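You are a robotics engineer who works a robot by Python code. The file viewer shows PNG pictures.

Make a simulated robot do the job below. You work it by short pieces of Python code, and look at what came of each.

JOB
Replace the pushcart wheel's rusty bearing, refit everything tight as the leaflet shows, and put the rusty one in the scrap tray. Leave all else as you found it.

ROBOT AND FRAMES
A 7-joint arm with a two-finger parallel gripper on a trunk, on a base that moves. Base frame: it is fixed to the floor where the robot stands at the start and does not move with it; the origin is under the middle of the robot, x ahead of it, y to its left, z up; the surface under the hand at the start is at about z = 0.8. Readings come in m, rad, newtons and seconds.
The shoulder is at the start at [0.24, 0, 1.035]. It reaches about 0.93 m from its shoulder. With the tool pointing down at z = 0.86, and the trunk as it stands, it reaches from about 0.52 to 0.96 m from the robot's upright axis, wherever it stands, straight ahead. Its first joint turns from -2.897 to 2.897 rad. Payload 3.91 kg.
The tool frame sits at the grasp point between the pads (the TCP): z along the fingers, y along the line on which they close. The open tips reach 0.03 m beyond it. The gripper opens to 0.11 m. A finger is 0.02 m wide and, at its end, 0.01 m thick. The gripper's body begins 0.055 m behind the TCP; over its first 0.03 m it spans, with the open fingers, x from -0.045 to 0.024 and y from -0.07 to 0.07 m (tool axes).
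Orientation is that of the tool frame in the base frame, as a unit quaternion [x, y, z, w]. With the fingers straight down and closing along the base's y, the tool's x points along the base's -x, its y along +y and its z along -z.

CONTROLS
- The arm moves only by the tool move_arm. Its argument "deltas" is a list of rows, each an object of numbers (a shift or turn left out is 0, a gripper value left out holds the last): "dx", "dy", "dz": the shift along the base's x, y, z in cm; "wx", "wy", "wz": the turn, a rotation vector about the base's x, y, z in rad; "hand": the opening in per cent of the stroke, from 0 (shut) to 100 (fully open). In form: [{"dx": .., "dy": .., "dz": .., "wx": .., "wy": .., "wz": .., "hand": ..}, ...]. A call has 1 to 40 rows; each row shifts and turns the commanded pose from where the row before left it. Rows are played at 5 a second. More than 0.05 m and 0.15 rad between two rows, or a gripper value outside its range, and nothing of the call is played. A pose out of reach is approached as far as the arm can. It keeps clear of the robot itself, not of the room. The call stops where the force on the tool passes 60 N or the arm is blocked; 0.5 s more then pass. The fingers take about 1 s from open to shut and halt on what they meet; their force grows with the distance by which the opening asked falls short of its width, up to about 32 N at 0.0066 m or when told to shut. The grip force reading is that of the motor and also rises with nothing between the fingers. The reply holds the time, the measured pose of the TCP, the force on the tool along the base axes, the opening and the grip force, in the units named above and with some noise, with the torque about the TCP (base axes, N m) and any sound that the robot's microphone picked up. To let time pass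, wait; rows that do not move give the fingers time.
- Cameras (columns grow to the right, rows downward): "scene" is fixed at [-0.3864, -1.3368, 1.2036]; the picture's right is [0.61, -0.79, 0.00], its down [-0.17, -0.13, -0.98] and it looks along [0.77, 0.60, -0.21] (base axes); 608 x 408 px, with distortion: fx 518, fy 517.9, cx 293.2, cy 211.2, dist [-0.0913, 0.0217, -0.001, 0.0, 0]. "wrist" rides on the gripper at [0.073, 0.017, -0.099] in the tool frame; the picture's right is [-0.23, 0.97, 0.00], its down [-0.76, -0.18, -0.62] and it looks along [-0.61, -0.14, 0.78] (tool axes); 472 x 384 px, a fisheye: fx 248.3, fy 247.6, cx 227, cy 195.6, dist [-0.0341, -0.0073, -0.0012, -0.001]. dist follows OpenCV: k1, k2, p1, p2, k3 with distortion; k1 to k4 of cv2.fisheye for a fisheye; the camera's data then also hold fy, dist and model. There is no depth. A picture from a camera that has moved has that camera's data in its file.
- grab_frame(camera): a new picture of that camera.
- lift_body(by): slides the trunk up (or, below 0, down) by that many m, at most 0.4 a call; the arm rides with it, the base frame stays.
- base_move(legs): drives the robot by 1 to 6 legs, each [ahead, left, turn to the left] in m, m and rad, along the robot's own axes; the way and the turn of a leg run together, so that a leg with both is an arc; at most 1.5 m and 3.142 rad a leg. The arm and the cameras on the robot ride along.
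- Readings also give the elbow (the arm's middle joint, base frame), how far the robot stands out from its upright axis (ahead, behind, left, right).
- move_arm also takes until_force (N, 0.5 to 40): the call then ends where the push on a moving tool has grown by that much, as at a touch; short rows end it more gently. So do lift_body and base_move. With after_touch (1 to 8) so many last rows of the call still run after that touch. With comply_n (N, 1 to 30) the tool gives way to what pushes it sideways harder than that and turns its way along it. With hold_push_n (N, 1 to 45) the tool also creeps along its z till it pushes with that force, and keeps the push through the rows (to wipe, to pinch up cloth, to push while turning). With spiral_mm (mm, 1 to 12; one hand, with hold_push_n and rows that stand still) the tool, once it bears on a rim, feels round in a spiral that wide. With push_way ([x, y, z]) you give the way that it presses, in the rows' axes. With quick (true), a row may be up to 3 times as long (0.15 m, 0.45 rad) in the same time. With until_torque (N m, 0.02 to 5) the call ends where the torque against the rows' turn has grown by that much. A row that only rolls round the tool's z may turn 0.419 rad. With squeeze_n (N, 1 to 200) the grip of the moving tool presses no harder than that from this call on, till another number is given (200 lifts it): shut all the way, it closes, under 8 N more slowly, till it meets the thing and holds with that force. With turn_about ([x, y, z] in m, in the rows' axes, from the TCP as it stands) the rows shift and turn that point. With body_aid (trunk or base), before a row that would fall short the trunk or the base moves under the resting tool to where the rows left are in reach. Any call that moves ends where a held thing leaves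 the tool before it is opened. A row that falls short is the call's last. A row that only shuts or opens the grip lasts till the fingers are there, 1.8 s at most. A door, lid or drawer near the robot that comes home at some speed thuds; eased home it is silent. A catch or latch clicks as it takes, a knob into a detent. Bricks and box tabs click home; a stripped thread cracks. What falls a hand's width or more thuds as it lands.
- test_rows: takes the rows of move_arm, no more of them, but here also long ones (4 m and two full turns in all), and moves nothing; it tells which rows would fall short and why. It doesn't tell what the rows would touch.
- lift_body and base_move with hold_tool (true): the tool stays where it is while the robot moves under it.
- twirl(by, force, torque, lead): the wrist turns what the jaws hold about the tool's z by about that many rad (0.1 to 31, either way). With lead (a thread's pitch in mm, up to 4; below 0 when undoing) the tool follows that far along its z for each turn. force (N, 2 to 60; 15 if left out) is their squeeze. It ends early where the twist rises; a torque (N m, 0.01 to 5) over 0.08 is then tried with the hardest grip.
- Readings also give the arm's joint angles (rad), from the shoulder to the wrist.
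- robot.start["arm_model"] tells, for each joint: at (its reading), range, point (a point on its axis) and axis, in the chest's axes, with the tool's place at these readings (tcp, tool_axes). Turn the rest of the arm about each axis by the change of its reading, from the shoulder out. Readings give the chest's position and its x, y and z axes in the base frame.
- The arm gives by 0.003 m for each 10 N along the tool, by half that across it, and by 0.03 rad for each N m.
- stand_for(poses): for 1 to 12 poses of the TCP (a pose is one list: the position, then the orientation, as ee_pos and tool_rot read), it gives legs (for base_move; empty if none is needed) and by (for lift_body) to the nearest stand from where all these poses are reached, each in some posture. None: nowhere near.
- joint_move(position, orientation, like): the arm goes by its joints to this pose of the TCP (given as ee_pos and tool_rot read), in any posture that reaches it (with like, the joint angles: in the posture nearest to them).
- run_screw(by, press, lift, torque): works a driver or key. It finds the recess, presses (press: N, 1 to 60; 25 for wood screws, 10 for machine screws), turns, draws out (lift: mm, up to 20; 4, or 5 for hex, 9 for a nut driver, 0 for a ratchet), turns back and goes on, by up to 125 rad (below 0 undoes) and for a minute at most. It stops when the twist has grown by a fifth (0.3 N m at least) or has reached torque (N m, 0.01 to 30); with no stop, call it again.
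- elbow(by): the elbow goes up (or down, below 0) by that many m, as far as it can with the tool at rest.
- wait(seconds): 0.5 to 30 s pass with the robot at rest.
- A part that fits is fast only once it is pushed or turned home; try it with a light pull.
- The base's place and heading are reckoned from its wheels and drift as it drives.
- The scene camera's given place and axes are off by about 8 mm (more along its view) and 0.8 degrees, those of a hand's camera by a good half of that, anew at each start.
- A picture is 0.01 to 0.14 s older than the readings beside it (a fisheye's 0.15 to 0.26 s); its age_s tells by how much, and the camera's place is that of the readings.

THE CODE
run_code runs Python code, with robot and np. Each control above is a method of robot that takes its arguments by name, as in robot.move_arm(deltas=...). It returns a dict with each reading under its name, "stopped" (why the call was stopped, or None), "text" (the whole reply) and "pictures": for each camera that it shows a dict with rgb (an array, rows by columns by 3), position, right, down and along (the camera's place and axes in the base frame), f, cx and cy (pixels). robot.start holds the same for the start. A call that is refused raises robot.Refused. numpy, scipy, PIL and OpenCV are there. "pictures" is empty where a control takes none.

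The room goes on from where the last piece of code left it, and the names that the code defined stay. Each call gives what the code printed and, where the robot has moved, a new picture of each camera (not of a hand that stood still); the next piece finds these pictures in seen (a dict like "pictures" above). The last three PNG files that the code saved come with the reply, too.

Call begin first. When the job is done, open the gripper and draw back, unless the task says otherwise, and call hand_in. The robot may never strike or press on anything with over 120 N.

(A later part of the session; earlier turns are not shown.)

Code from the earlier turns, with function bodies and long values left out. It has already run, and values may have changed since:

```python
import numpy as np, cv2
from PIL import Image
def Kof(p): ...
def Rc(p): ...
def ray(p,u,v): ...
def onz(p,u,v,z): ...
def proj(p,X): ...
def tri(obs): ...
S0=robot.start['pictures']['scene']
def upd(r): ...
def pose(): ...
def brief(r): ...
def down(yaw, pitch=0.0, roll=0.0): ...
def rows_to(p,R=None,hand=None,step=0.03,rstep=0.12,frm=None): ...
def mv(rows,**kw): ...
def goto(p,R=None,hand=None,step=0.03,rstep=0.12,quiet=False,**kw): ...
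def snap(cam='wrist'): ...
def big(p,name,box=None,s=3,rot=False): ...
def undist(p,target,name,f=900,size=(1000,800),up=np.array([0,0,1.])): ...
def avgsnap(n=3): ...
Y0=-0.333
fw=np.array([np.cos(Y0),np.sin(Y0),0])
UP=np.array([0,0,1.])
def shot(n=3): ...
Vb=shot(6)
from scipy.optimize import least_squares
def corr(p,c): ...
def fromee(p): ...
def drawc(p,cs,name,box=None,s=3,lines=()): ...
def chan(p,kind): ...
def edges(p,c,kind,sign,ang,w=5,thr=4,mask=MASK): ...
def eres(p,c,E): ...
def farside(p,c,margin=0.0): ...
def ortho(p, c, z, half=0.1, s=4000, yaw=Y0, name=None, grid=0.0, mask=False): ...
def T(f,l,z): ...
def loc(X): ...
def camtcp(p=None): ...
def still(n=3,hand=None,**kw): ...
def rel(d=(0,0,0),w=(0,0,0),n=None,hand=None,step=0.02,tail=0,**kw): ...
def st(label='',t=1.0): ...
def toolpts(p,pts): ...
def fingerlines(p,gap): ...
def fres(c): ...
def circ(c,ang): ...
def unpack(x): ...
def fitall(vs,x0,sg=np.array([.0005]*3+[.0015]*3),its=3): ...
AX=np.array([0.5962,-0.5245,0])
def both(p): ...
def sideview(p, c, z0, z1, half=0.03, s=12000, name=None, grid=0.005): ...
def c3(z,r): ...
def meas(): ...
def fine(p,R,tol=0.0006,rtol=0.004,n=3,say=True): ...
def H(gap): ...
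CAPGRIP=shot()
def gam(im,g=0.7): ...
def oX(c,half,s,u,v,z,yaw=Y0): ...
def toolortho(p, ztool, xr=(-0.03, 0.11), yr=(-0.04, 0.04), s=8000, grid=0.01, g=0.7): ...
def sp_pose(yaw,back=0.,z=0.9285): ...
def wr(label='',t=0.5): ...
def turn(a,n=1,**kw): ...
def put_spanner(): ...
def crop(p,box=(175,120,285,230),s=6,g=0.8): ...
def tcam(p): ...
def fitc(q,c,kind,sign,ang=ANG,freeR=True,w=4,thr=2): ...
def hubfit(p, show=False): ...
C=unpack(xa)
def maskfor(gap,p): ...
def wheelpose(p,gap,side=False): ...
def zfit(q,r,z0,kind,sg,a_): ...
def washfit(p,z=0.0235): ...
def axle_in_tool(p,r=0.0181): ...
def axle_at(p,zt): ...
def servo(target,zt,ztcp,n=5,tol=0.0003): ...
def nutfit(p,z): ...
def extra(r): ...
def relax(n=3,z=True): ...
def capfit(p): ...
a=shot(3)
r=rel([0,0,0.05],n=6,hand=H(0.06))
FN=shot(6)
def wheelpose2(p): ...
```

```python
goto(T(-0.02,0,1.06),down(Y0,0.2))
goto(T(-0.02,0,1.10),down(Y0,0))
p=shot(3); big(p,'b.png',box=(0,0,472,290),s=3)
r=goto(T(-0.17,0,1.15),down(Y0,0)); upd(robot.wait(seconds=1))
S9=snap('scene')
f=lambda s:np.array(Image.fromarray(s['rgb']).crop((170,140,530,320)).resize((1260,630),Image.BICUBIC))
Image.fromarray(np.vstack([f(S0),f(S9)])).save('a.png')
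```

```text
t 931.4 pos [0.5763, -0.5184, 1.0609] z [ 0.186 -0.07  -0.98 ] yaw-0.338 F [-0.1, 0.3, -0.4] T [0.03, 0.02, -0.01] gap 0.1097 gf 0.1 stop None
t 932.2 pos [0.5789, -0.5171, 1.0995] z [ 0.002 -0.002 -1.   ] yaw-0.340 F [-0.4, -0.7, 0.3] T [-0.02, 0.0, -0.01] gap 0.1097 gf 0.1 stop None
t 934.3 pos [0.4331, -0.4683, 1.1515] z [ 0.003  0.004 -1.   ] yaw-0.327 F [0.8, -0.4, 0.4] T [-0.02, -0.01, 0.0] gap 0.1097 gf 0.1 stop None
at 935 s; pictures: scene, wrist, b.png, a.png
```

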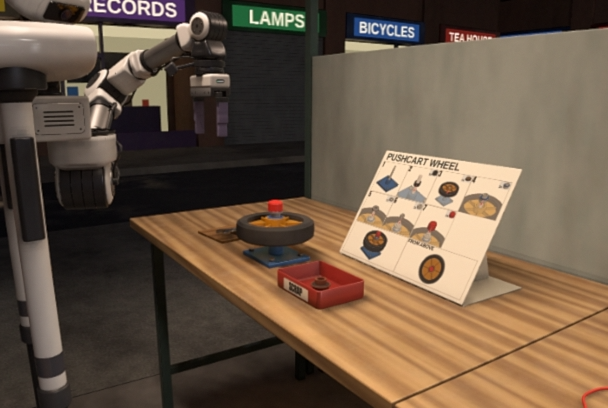

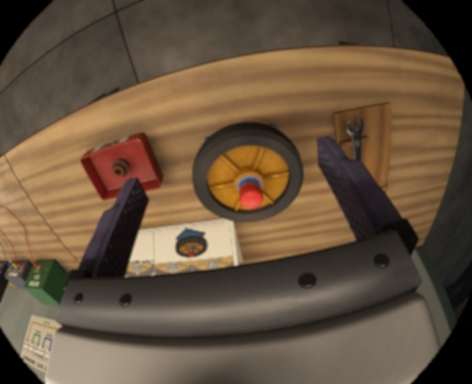

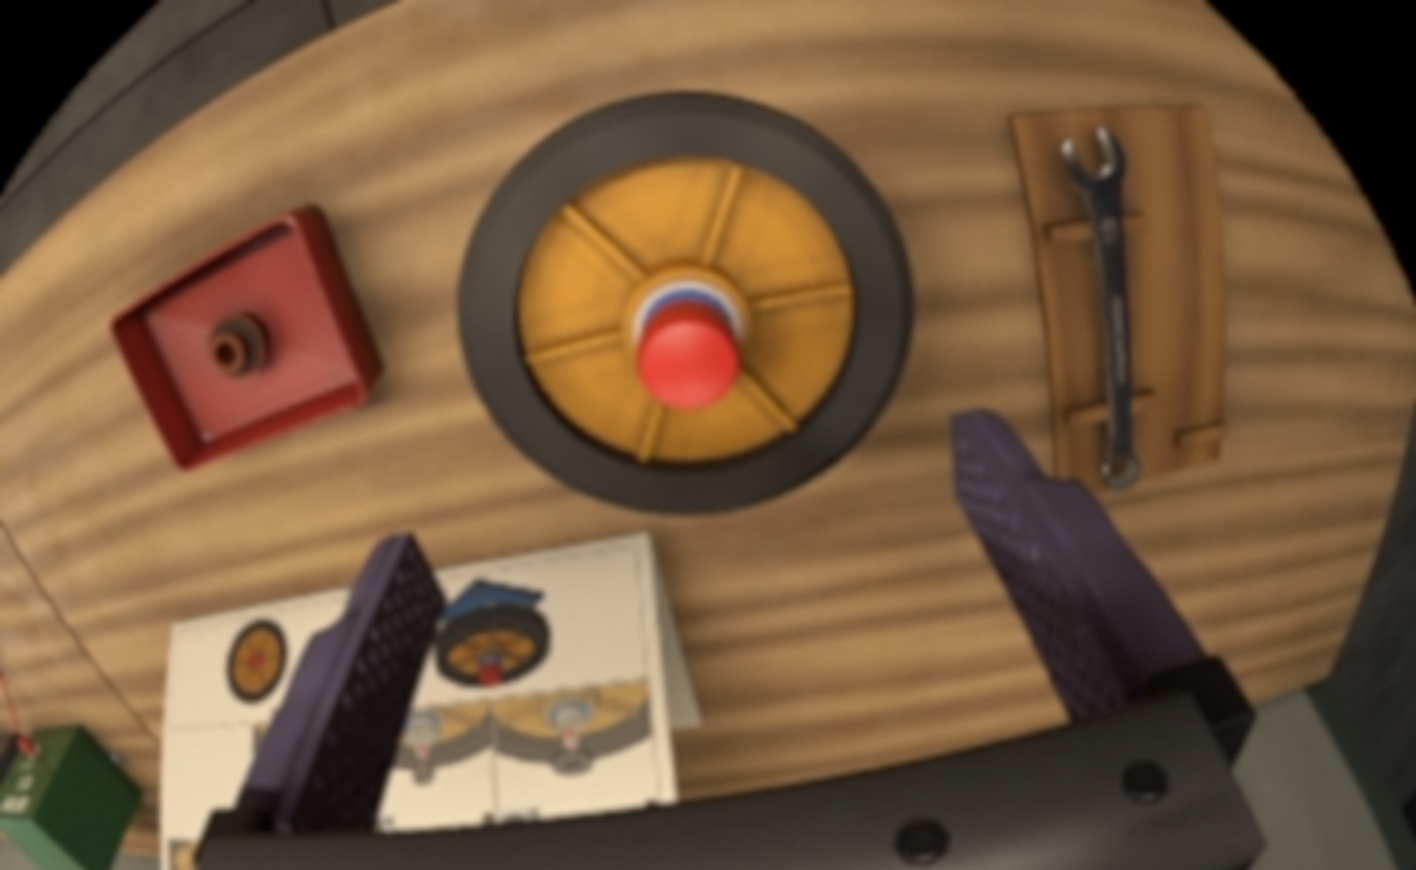

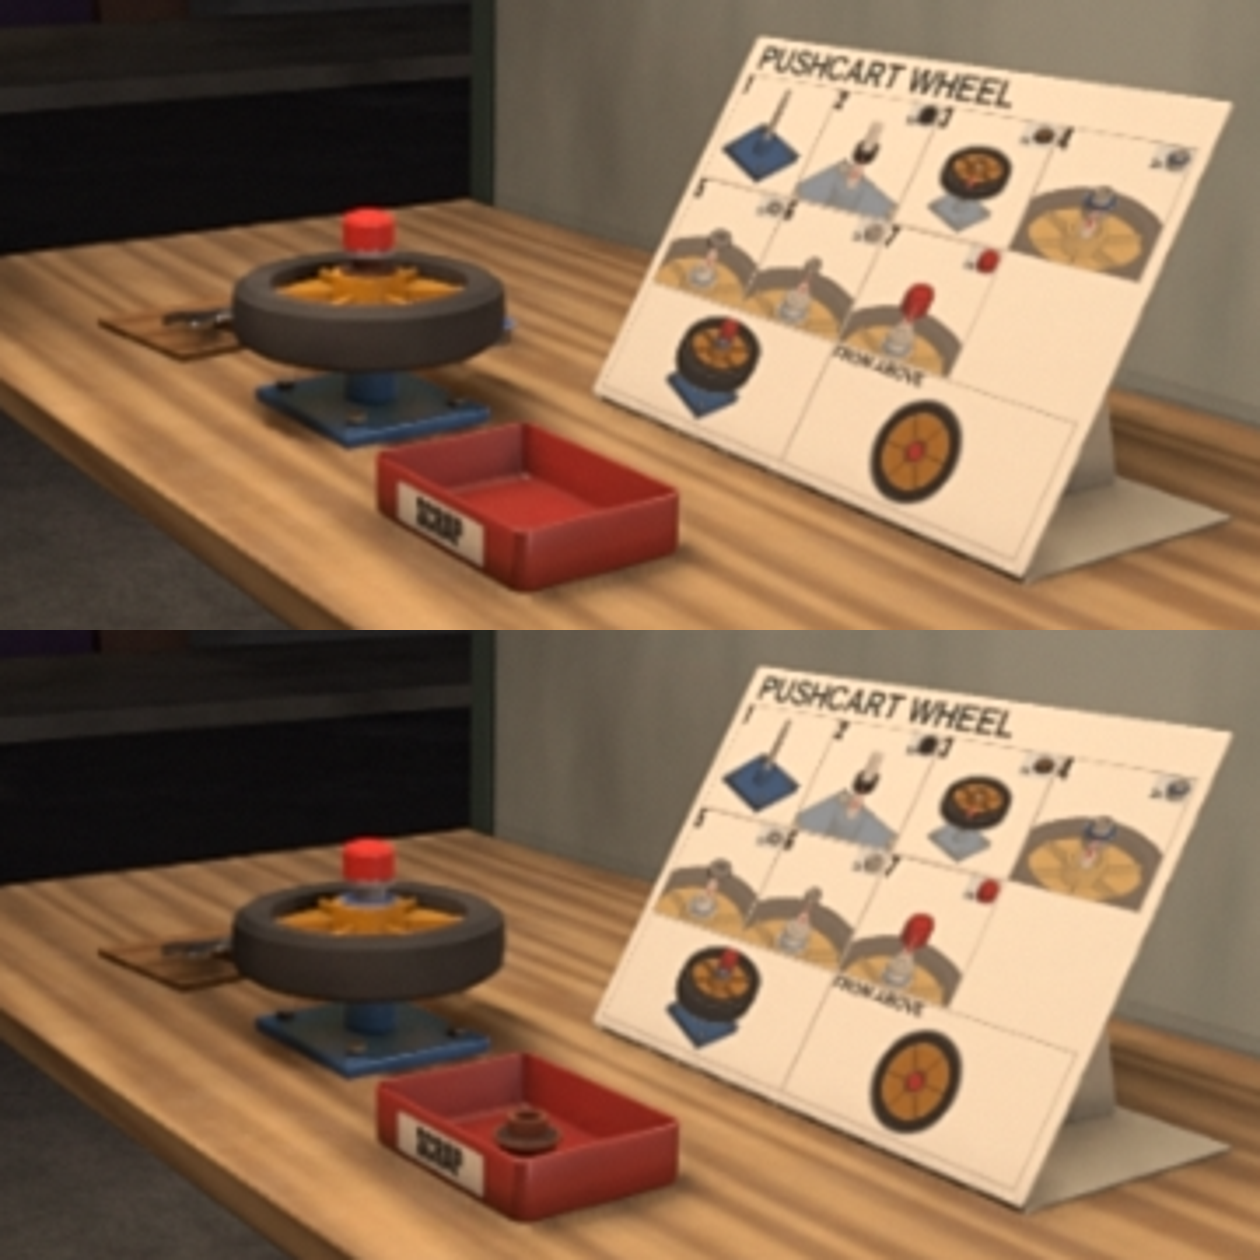

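Request:
hand_in()

```text
Handed in.
```

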